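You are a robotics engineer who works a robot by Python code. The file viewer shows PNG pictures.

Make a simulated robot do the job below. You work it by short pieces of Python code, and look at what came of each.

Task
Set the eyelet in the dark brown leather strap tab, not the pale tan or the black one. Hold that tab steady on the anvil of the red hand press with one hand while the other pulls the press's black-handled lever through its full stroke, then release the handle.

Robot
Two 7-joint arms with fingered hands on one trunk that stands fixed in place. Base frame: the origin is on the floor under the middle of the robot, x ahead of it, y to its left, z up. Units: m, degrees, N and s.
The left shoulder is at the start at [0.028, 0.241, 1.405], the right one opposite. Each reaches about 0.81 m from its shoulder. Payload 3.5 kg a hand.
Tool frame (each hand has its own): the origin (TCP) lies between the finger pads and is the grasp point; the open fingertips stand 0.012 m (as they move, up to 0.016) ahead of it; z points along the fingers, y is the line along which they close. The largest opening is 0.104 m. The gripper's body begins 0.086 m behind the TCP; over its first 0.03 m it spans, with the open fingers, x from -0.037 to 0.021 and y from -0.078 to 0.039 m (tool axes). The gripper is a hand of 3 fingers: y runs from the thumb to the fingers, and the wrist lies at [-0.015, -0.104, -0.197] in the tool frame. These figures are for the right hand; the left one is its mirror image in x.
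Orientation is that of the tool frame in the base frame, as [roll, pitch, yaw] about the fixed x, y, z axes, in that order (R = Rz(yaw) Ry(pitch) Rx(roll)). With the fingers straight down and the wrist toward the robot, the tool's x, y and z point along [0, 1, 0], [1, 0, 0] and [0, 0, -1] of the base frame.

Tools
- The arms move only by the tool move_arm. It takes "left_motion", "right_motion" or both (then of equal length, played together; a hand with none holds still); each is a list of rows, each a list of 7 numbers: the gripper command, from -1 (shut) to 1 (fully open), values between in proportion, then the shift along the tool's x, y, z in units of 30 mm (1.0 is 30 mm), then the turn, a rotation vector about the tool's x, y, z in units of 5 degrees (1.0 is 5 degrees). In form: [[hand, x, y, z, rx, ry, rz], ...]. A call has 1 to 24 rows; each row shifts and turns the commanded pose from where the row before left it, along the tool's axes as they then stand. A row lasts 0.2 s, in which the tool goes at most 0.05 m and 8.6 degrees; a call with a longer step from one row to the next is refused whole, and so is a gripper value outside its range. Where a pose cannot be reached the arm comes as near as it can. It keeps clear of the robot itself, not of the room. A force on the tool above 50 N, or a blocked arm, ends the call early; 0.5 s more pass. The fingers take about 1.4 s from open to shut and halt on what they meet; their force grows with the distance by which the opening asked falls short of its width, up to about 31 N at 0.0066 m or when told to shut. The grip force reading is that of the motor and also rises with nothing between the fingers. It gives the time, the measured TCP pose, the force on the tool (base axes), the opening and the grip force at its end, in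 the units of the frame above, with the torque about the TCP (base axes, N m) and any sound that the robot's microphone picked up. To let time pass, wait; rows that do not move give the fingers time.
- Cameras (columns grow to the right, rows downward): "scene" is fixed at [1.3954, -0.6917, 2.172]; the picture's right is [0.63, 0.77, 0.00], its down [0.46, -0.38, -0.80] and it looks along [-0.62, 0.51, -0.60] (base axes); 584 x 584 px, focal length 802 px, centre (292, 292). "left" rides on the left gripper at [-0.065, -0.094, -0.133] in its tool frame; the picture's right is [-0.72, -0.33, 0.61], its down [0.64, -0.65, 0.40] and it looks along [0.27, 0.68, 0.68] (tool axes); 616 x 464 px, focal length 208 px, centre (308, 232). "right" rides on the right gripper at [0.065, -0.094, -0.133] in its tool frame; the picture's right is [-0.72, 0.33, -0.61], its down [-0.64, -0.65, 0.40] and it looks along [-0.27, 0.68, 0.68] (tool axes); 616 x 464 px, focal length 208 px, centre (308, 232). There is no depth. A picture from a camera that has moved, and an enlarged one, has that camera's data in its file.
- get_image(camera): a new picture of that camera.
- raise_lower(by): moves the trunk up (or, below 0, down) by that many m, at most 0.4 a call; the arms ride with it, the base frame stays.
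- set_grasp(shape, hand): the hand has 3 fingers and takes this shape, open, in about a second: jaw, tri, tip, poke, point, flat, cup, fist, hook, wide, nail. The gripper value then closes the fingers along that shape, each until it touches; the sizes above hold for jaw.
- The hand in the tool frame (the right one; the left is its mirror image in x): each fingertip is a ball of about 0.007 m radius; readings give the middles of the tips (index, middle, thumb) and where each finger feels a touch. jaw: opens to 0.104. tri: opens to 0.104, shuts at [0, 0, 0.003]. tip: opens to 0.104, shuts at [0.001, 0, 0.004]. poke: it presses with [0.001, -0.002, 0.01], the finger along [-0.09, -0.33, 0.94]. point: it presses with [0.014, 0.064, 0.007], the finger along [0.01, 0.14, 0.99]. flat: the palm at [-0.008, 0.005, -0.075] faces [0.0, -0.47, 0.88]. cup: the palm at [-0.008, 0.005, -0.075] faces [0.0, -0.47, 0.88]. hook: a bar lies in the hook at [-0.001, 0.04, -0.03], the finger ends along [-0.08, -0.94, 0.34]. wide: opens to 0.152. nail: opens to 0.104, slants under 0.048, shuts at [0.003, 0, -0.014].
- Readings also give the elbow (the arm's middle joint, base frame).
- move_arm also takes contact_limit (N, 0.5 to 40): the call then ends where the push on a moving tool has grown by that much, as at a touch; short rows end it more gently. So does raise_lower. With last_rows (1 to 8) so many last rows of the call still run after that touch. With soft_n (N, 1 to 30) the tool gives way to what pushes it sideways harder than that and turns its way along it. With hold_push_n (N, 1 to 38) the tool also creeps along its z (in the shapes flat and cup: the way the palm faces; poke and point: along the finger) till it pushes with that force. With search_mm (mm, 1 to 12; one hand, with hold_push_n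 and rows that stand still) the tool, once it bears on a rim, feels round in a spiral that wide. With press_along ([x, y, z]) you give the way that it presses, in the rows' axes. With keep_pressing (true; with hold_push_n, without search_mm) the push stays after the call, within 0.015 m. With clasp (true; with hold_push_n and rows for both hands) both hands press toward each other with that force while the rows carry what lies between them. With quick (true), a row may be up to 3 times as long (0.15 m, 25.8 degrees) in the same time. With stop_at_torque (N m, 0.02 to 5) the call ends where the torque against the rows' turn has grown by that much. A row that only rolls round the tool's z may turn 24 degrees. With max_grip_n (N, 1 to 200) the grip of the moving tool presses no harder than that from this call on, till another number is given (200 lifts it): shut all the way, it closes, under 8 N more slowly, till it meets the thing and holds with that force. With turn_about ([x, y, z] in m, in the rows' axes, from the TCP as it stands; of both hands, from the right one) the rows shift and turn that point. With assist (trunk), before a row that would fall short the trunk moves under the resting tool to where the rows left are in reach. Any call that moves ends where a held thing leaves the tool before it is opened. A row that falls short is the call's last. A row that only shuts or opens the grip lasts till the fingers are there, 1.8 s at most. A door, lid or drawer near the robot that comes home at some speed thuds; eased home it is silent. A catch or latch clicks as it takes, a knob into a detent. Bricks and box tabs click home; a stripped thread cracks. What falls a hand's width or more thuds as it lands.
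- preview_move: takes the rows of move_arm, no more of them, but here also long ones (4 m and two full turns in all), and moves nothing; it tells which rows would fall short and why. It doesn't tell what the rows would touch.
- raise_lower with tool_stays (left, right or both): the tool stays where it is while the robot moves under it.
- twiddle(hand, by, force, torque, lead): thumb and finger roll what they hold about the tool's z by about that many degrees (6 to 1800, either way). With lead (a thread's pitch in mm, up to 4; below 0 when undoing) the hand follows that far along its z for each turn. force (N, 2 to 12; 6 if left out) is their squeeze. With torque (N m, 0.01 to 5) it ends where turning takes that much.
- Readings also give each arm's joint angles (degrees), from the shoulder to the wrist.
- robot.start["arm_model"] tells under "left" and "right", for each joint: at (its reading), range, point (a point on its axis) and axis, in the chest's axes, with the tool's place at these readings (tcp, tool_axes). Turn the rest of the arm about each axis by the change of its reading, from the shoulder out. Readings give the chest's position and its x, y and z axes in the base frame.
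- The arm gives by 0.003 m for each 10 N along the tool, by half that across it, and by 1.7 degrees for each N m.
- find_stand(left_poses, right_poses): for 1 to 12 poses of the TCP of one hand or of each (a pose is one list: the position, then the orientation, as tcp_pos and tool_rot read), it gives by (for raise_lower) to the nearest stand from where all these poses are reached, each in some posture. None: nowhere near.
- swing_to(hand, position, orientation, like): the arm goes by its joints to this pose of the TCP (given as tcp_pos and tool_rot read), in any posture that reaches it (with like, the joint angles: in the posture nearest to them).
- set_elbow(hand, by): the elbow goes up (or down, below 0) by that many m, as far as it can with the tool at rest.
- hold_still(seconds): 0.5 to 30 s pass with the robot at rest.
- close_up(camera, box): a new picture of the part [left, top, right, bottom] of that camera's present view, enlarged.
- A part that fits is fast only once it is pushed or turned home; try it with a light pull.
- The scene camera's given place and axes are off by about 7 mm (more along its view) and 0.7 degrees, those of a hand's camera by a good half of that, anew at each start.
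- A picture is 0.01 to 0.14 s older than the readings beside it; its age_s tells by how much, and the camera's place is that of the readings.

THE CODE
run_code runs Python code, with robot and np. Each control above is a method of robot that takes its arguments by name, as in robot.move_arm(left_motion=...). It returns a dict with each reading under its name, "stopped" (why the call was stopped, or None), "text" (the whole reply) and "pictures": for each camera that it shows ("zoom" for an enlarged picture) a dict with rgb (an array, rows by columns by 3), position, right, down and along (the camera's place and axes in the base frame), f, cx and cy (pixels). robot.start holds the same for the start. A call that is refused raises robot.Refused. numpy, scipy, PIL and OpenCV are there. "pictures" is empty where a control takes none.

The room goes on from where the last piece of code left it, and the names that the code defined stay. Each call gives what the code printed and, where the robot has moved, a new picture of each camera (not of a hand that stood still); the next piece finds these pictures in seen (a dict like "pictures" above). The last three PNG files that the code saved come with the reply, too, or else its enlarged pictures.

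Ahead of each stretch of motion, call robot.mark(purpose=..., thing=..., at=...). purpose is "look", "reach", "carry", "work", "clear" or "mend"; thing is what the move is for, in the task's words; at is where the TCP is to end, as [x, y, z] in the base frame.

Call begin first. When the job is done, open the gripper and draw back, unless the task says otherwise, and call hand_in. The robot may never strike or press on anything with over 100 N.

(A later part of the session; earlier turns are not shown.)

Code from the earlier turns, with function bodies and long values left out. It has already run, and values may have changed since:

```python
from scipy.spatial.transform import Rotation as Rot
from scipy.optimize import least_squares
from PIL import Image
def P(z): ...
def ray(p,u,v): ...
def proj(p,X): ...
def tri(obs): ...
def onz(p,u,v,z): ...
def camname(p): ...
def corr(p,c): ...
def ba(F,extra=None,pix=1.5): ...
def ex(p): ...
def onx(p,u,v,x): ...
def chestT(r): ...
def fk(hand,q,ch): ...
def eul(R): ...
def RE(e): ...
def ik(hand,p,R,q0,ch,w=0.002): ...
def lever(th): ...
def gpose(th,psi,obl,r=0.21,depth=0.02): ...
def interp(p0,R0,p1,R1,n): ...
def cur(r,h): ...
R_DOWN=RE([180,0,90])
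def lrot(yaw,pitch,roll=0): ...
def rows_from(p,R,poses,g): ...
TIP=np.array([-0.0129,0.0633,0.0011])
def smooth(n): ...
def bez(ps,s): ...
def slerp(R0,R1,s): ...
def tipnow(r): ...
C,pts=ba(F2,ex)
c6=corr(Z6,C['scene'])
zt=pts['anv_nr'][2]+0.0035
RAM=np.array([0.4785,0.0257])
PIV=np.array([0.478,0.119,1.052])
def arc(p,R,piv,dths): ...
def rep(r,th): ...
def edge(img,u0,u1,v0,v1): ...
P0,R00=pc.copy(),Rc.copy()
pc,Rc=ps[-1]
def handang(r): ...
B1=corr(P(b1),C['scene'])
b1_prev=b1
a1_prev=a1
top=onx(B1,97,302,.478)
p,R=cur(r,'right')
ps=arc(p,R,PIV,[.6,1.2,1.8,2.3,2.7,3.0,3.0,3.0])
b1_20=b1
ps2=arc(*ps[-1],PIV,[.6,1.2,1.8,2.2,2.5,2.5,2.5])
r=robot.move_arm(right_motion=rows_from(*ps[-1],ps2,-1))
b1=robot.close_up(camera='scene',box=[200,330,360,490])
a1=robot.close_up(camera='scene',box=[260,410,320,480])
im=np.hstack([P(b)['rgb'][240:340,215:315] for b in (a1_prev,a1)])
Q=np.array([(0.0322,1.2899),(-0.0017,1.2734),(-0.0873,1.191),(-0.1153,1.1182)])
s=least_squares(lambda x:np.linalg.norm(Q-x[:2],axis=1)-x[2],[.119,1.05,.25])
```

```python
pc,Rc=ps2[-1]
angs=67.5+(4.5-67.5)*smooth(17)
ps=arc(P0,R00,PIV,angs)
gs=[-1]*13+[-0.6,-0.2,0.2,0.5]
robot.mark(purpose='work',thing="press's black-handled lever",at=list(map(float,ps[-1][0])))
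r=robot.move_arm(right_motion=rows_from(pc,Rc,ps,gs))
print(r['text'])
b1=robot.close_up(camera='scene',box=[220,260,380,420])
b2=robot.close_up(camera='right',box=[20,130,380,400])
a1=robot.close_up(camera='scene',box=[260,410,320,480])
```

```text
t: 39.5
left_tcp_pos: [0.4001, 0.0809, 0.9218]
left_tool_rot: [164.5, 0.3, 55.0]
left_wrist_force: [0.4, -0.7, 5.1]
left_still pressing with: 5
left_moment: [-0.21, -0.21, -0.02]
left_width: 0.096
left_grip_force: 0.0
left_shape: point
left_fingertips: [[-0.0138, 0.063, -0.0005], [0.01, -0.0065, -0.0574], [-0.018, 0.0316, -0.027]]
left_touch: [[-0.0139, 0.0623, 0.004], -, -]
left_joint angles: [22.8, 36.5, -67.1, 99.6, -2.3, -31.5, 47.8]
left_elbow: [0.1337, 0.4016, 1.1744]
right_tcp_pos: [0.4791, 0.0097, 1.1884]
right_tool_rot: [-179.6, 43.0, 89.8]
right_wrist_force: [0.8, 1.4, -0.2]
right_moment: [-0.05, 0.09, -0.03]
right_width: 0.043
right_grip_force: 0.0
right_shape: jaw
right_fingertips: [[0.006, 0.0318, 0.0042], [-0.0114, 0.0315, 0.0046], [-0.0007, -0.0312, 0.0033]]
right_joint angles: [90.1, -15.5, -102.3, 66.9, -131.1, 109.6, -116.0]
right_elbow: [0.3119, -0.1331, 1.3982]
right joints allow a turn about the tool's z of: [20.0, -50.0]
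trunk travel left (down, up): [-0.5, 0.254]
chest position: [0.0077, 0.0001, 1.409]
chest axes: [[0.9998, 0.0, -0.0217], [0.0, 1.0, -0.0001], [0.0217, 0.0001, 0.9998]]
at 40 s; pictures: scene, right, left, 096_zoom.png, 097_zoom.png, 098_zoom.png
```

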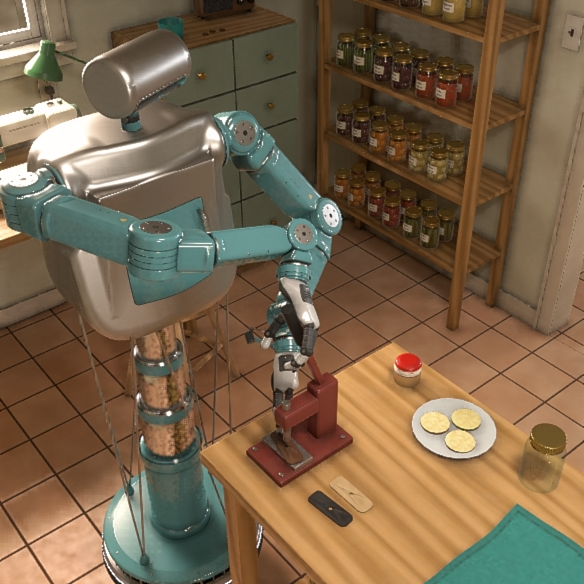

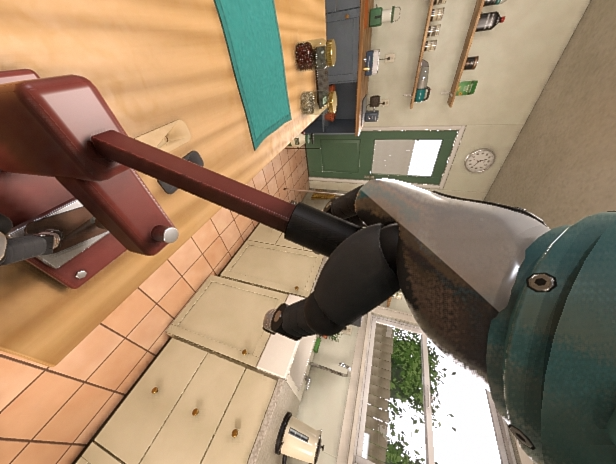

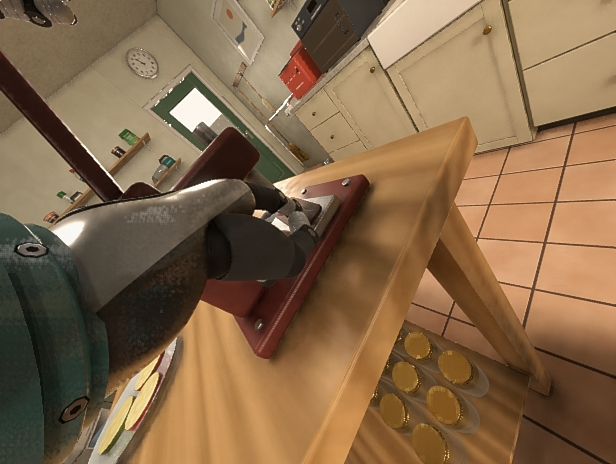

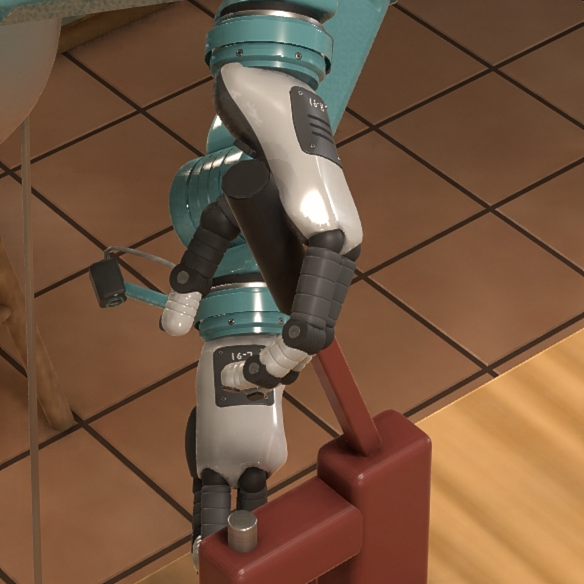

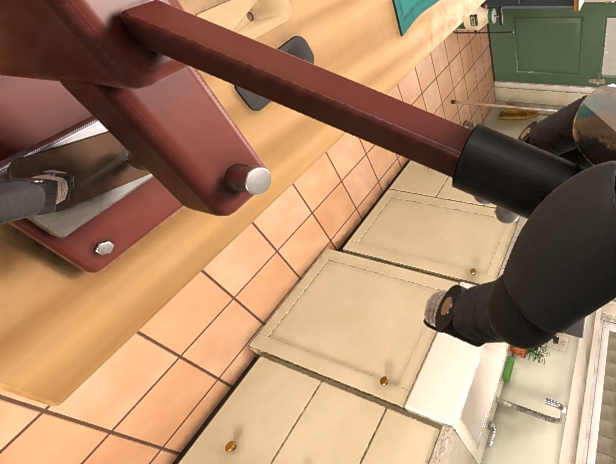

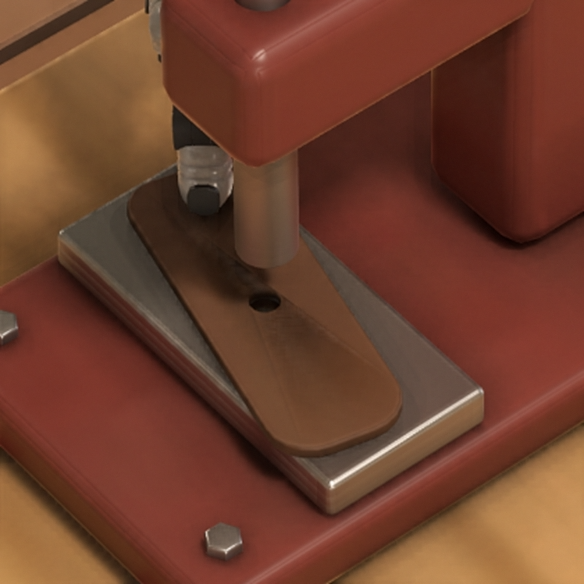

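```python
e1=robot.close_up(camera='scene',box=[278,432,306,460])
e2=robot.close_up(camera='right',box=[40,185,140,260])
p,R=cur(r,'right');pc,Rc=ps[-1]
REND=R_DOWN
end=np.array([0.46,-0.16,1.38])
outR=[];gs=[]
for s in smooth(15):
    outR.append((bez([pc,[0.478,0.06,1.30],[0.478,0.02,1.39],end],s),slerp(Rc,REND,s)));gs.append(min(1,0.6+s*2))
a,m=lever(20);LP=np.array([PIV+a*t for t in np.linspace(0,0.253,60)])
hp2=np.array([[x,0,-.079] for x in np.linspace(-.028,.024,8)])
q=np.array(r['right_joint angles'])
for pp,RR in [(pc,Rc)]+outR:
    W=pp+hp2@RR.T;q,e=ik('right',pp,RR,q,chestT(r))
    print(pp,round(np.linalg.norm(W[:,None]-LP[None],axis=2).min()-0.0125,3),np.round(q))
rowsR=rows_from(pc,Rc,outR,gs)
print(robot.preview_move(right_motion=rowsR)['text'])
```

```text
[0.478  0.0123 1.1901] -0.007 [  90.  -16. -103.   67. -131.  110. -116.]
[0.478  0.0158 1.1987] -0.002 [  91.  -16. -101.   67. -131.  110. -116.]
[0.478  0.021  1.2128] 0.005 [  93.  -15.  -99.   68. -130.  110. -116.]
[0.478  0.0262 1.2311] 0.017 [  94.  -15.  -97.   69. -129.  110. -116.]
[0.4779 0.0299 1.2525] 0.034 [  96.  -13.  -93.   70. -128.  111. -116.]
[0.4776 0.0306 1.2753] 0.053 [  98.  -11.  -90.   73. -126.  111. -116.]
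[0.4771 0.027  1.2983] 0.072 [ 100.   -8.  -87.   76. -125.  111. -115.]
[0.4763 0.0181 1.32  ] 0.088 [ 101.   -5.  -83.   80. -123.  112. -114.]
[0.4751 0.0035 1.3392] 0.105 [ 102.    0.  -80.   84. -122.  112. -113.]
[ 0.4734 -0.0166  1.355 ] 0.122 [ 102.    6.  -76.   89. -120.  112. -112.]
[ 0.4712 -0.0413  1.3669] 0.141 [ 102.   12.  -73.   95. -119.  111. -112.]
[ 0.4687 -0.0691  1.3748] 0.16 [ 101.   18.  -70.  100. -117.  110. -112.]
[ 0.4661 -0.0977  1.3791] 0.181 [  99.   25.  -67.  104. -115.  109. -113.]
[ 0.4635 -0.1243  1.3807] 0.2 [  98.   31.  -65.  108. -114.  108. -114.]
[ 0.4614 -0.1461  1.3806] 0.216 [  97.   35.  -63.  110. -112.  106. -115.]
[ 0.46 -0.16  1.38] 0.227 [  96.   38.  -61.  111. -111.  105. -116.]
every row is in reach
right fingertips at the last pose, as now bent (base frame): [[0.504, -0.159, 1.372], [0.504, -0.176, 1.372], [0.415, -0.164, 1.373]]
at 40 s; pictures: scene, 100_zoom.png, 101_zoom.png
```

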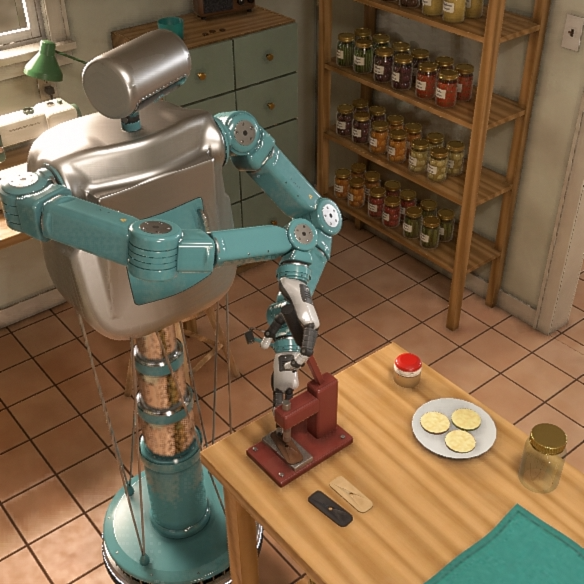

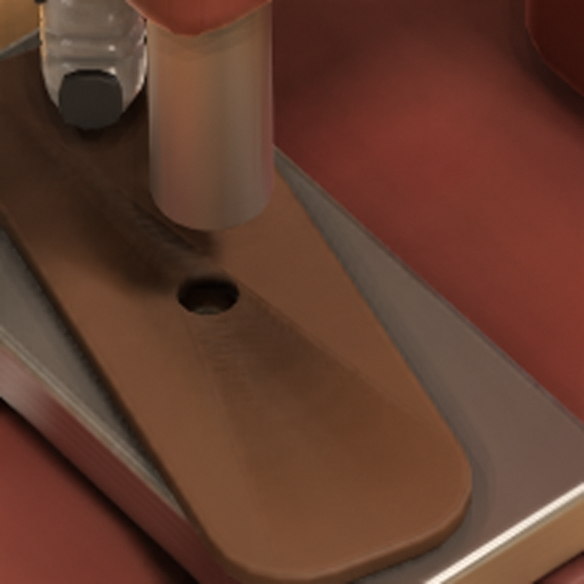

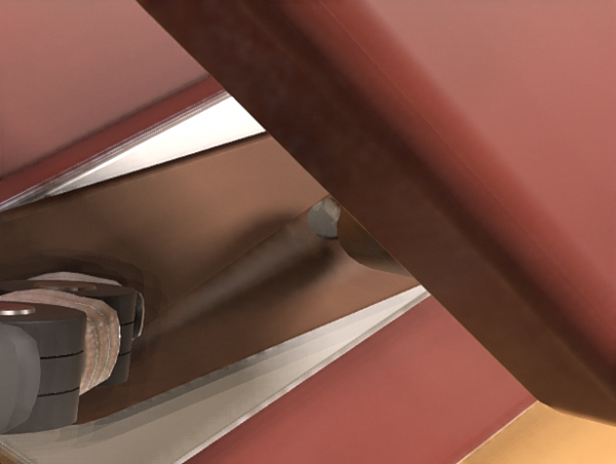

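```python
pl,Rl=cur(r,'left');tl=pl+Rl@TIP
RLE=lrot(-20,10)
outL=[(pl+[0,0,.003],Rl),(pl+[-.001,0.0005,.009],Rl)]
t1=outL[-1][0]+Rl@TIP
for s in np.linspace(0,1,14)[1:]:
    s=0.55*(s*s*(3-2*s))+0.45*np.sin(s*np.pi/2)
    Rr=slerp(Rl,RLE,s*s);t=bez([t1,t1+[-.025,.015,.05],[0.40,0.12,1.07],[0.43,0.24,1.14]],s)
    outL.append((t-Rr@TIP,Rr));print(t)
rowsL=rows_from(pl,Rl,outL,1)
print(len(rowsL),len(rowsR),max(np.linalg.norm(x[1:4]) for x in rowsL)*.03)
pv=robot.preview_move(left_motion=rowsL,right_motion=rowsR)['text'];print(pv)
if pv.startswith('every row'):
    robot.mark(purpose='clear',thing="press's black-handled lever and dark brown leather strap tab",at=list(map(float,end)))
    r=robot.move_arm(left_motion=rowsL,right_motion=rowsR)
    print(r['text'])
    f1=robot.close_up(camera='scene',box=[230,290,390,540])
    f2=robot.close_up(camera='scene',box=[260,410,320,480])
```

```text
[0.4373 0.0393 0.9565]
[0.4319 0.0455 0.9695]
[0.4262 0.0551 0.9853]
[0.4211 0.0687 1.0035]
[0.417  0.0862 1.0234]
[0.4146 0.1073 1.0443]
[0.4141 0.1312 1.0651]
[0.4154 0.1564 1.085 ]
[0.4183 0.1815 1.1029]
[0.4221 0.2043 1.1182]
[0.426  0.223  1.1299]
[0.4289 0.2355 1.1374]
[0.43 0.24 1.14]
15 15 0.03141945430899971
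every row is in reach
left fingertips at the last pose, as now bent (base frame): [[0.431, 0.238, 1.14], [0.365, 0.286, 1.185], [0.396, 0.246, 1.161]]
right fingertips at the last pose, as now bent (base frame): [[0.504, -0.159, 1.372], [0.504, -0.176, 1.372], [0.415, -0.164, 1.373]]
t: 43.1
left_tcp_pos: [0.3761, 0.2722, 1.1286]
left_tool_rot: [170.3, -0.1, 69.7]
left_wrist_force: [-0.2, 0.6, 0.7]
left_moment: [0.02, 0.04, -0.02]
left_width: 0.0001
left_grip_force: 0.1
left_shape: point
left_fingertips: [[-0.0125, 0.0637, -0.0006], [0.01, -0.0065, -0.0574], [-0.018, 0.0316, -0.027]]
left_joint angles: [31.9, 83.1, -52.8, 137.6, 34.0, -44.4, 51.6]
left_elbow: [0.0756, 0.5349, 1.3667]
right_tcp_pos: [0.4594, -0.165, 1.3769]
right_tool_rot: [-179.9, -0.7, 89.7]
right_wrist_force: [-0.8, -0.9, -0.5]
right_moment: [0.01, -0.02, -0.02]
right_width: 0.0974
right_grip_force: 0.2
right_shape: jaw
right_fingertips: [[0.0059, 0.0583, 0.0032], [-0.0107, 0.0585, 0.0039], [-0.0003, -0.0591, 0.0012]]
right_joint angles: [109.5, 43.4, -79.2, 112.1, -103.2, 92.7, -112.2]
right_elbow: [0.2529, -0.4269, 1.4849]
left joints allow a turn about the tool's z of: [20.0, -70.0]
right joints allow a turn about the tool's z of: [120.0, -50.0]
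trunk travel left (down, up): [-0.5, 0.254]
chest position: [0.0076, 0.0006, 1.4068]
chest axes: [[0.9998, 0.0, -0.0222], [0.0, 1.0, 0.0002], [0.0222, -0.0002, 0.9998]]
at 43 s; pictures: scene, right, left, 106_zoom.png, 107_zoom.png
```

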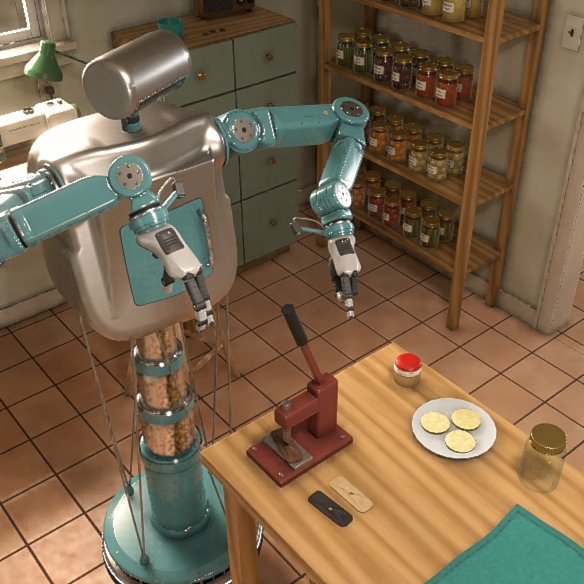

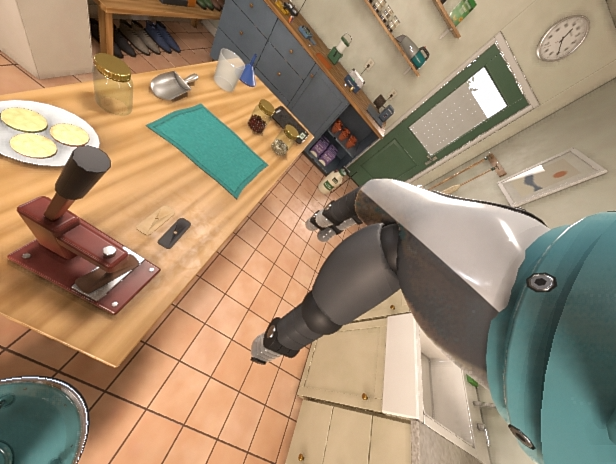

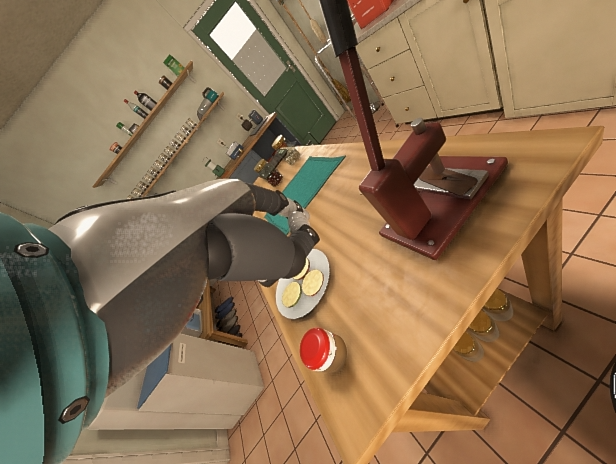

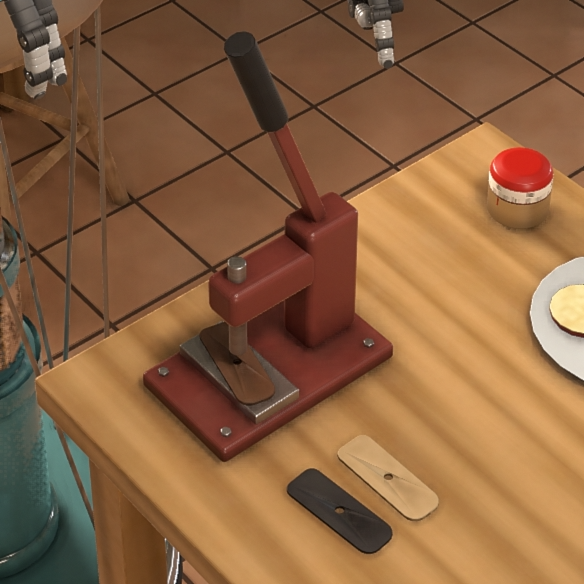

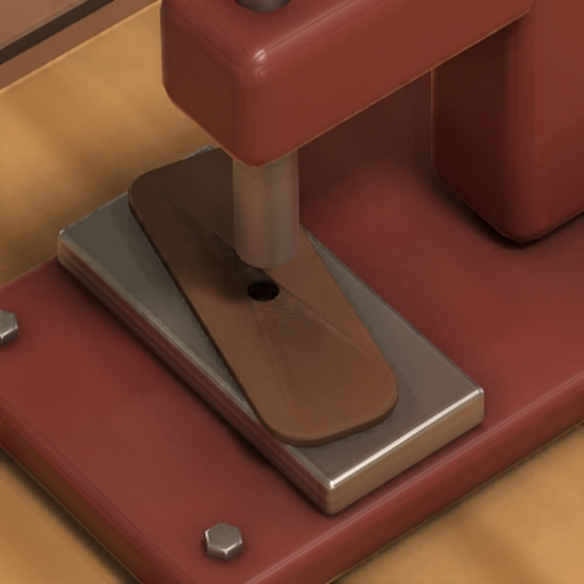

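```python
print('hole now',onz(c6,263,291,zt),'ram',RAM)
robot.mark(purpose='clear',thing='dark brown leather strap tab',at=list(map(float,r['left_tcp_pos'])))
r=robot.set_grasp(shape='jaw',hand='left')
print(r['left_width'],r['right_width'],r['left_wrist_force'],r['stopped'])
g1=robot.close_up(camera='left',box=[400,130,520,220])
g2=robot.close_up(camera='scene',box=[230,290,390,540])
```

```text
hole now [0.475  0.0271 0.9345] ram [0.4785 0.0257]
0.0929 0.0974 [1.4, 0.4, -0.4] None
at 44 s; pictures: scene, left, 110_zoom.png, 111_zoom.png
```

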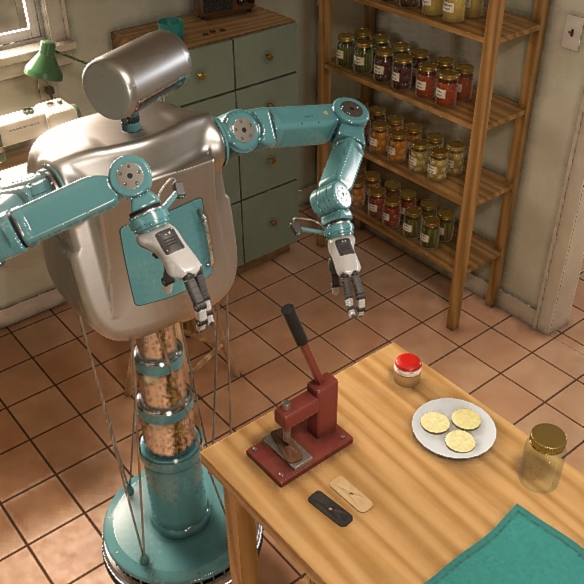

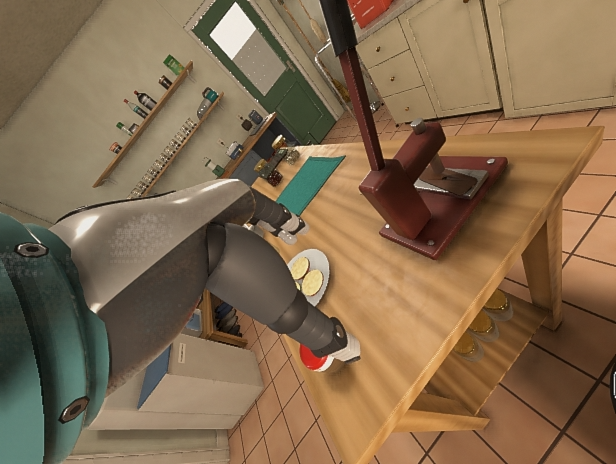

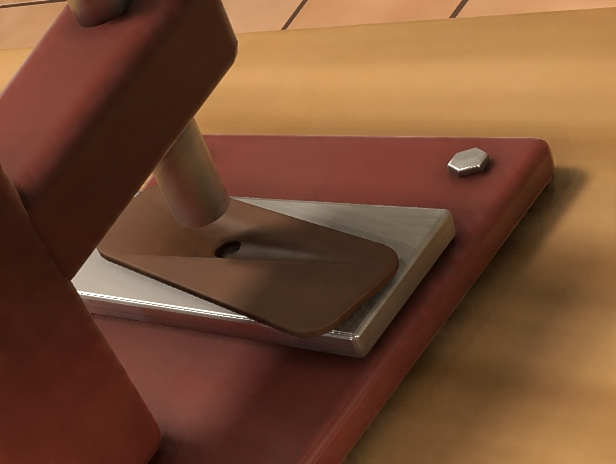

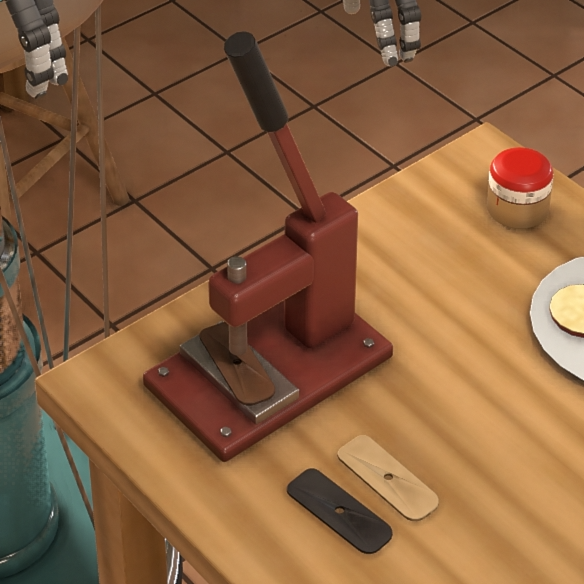

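Request:
hand_in()

```text
Handed in.
```

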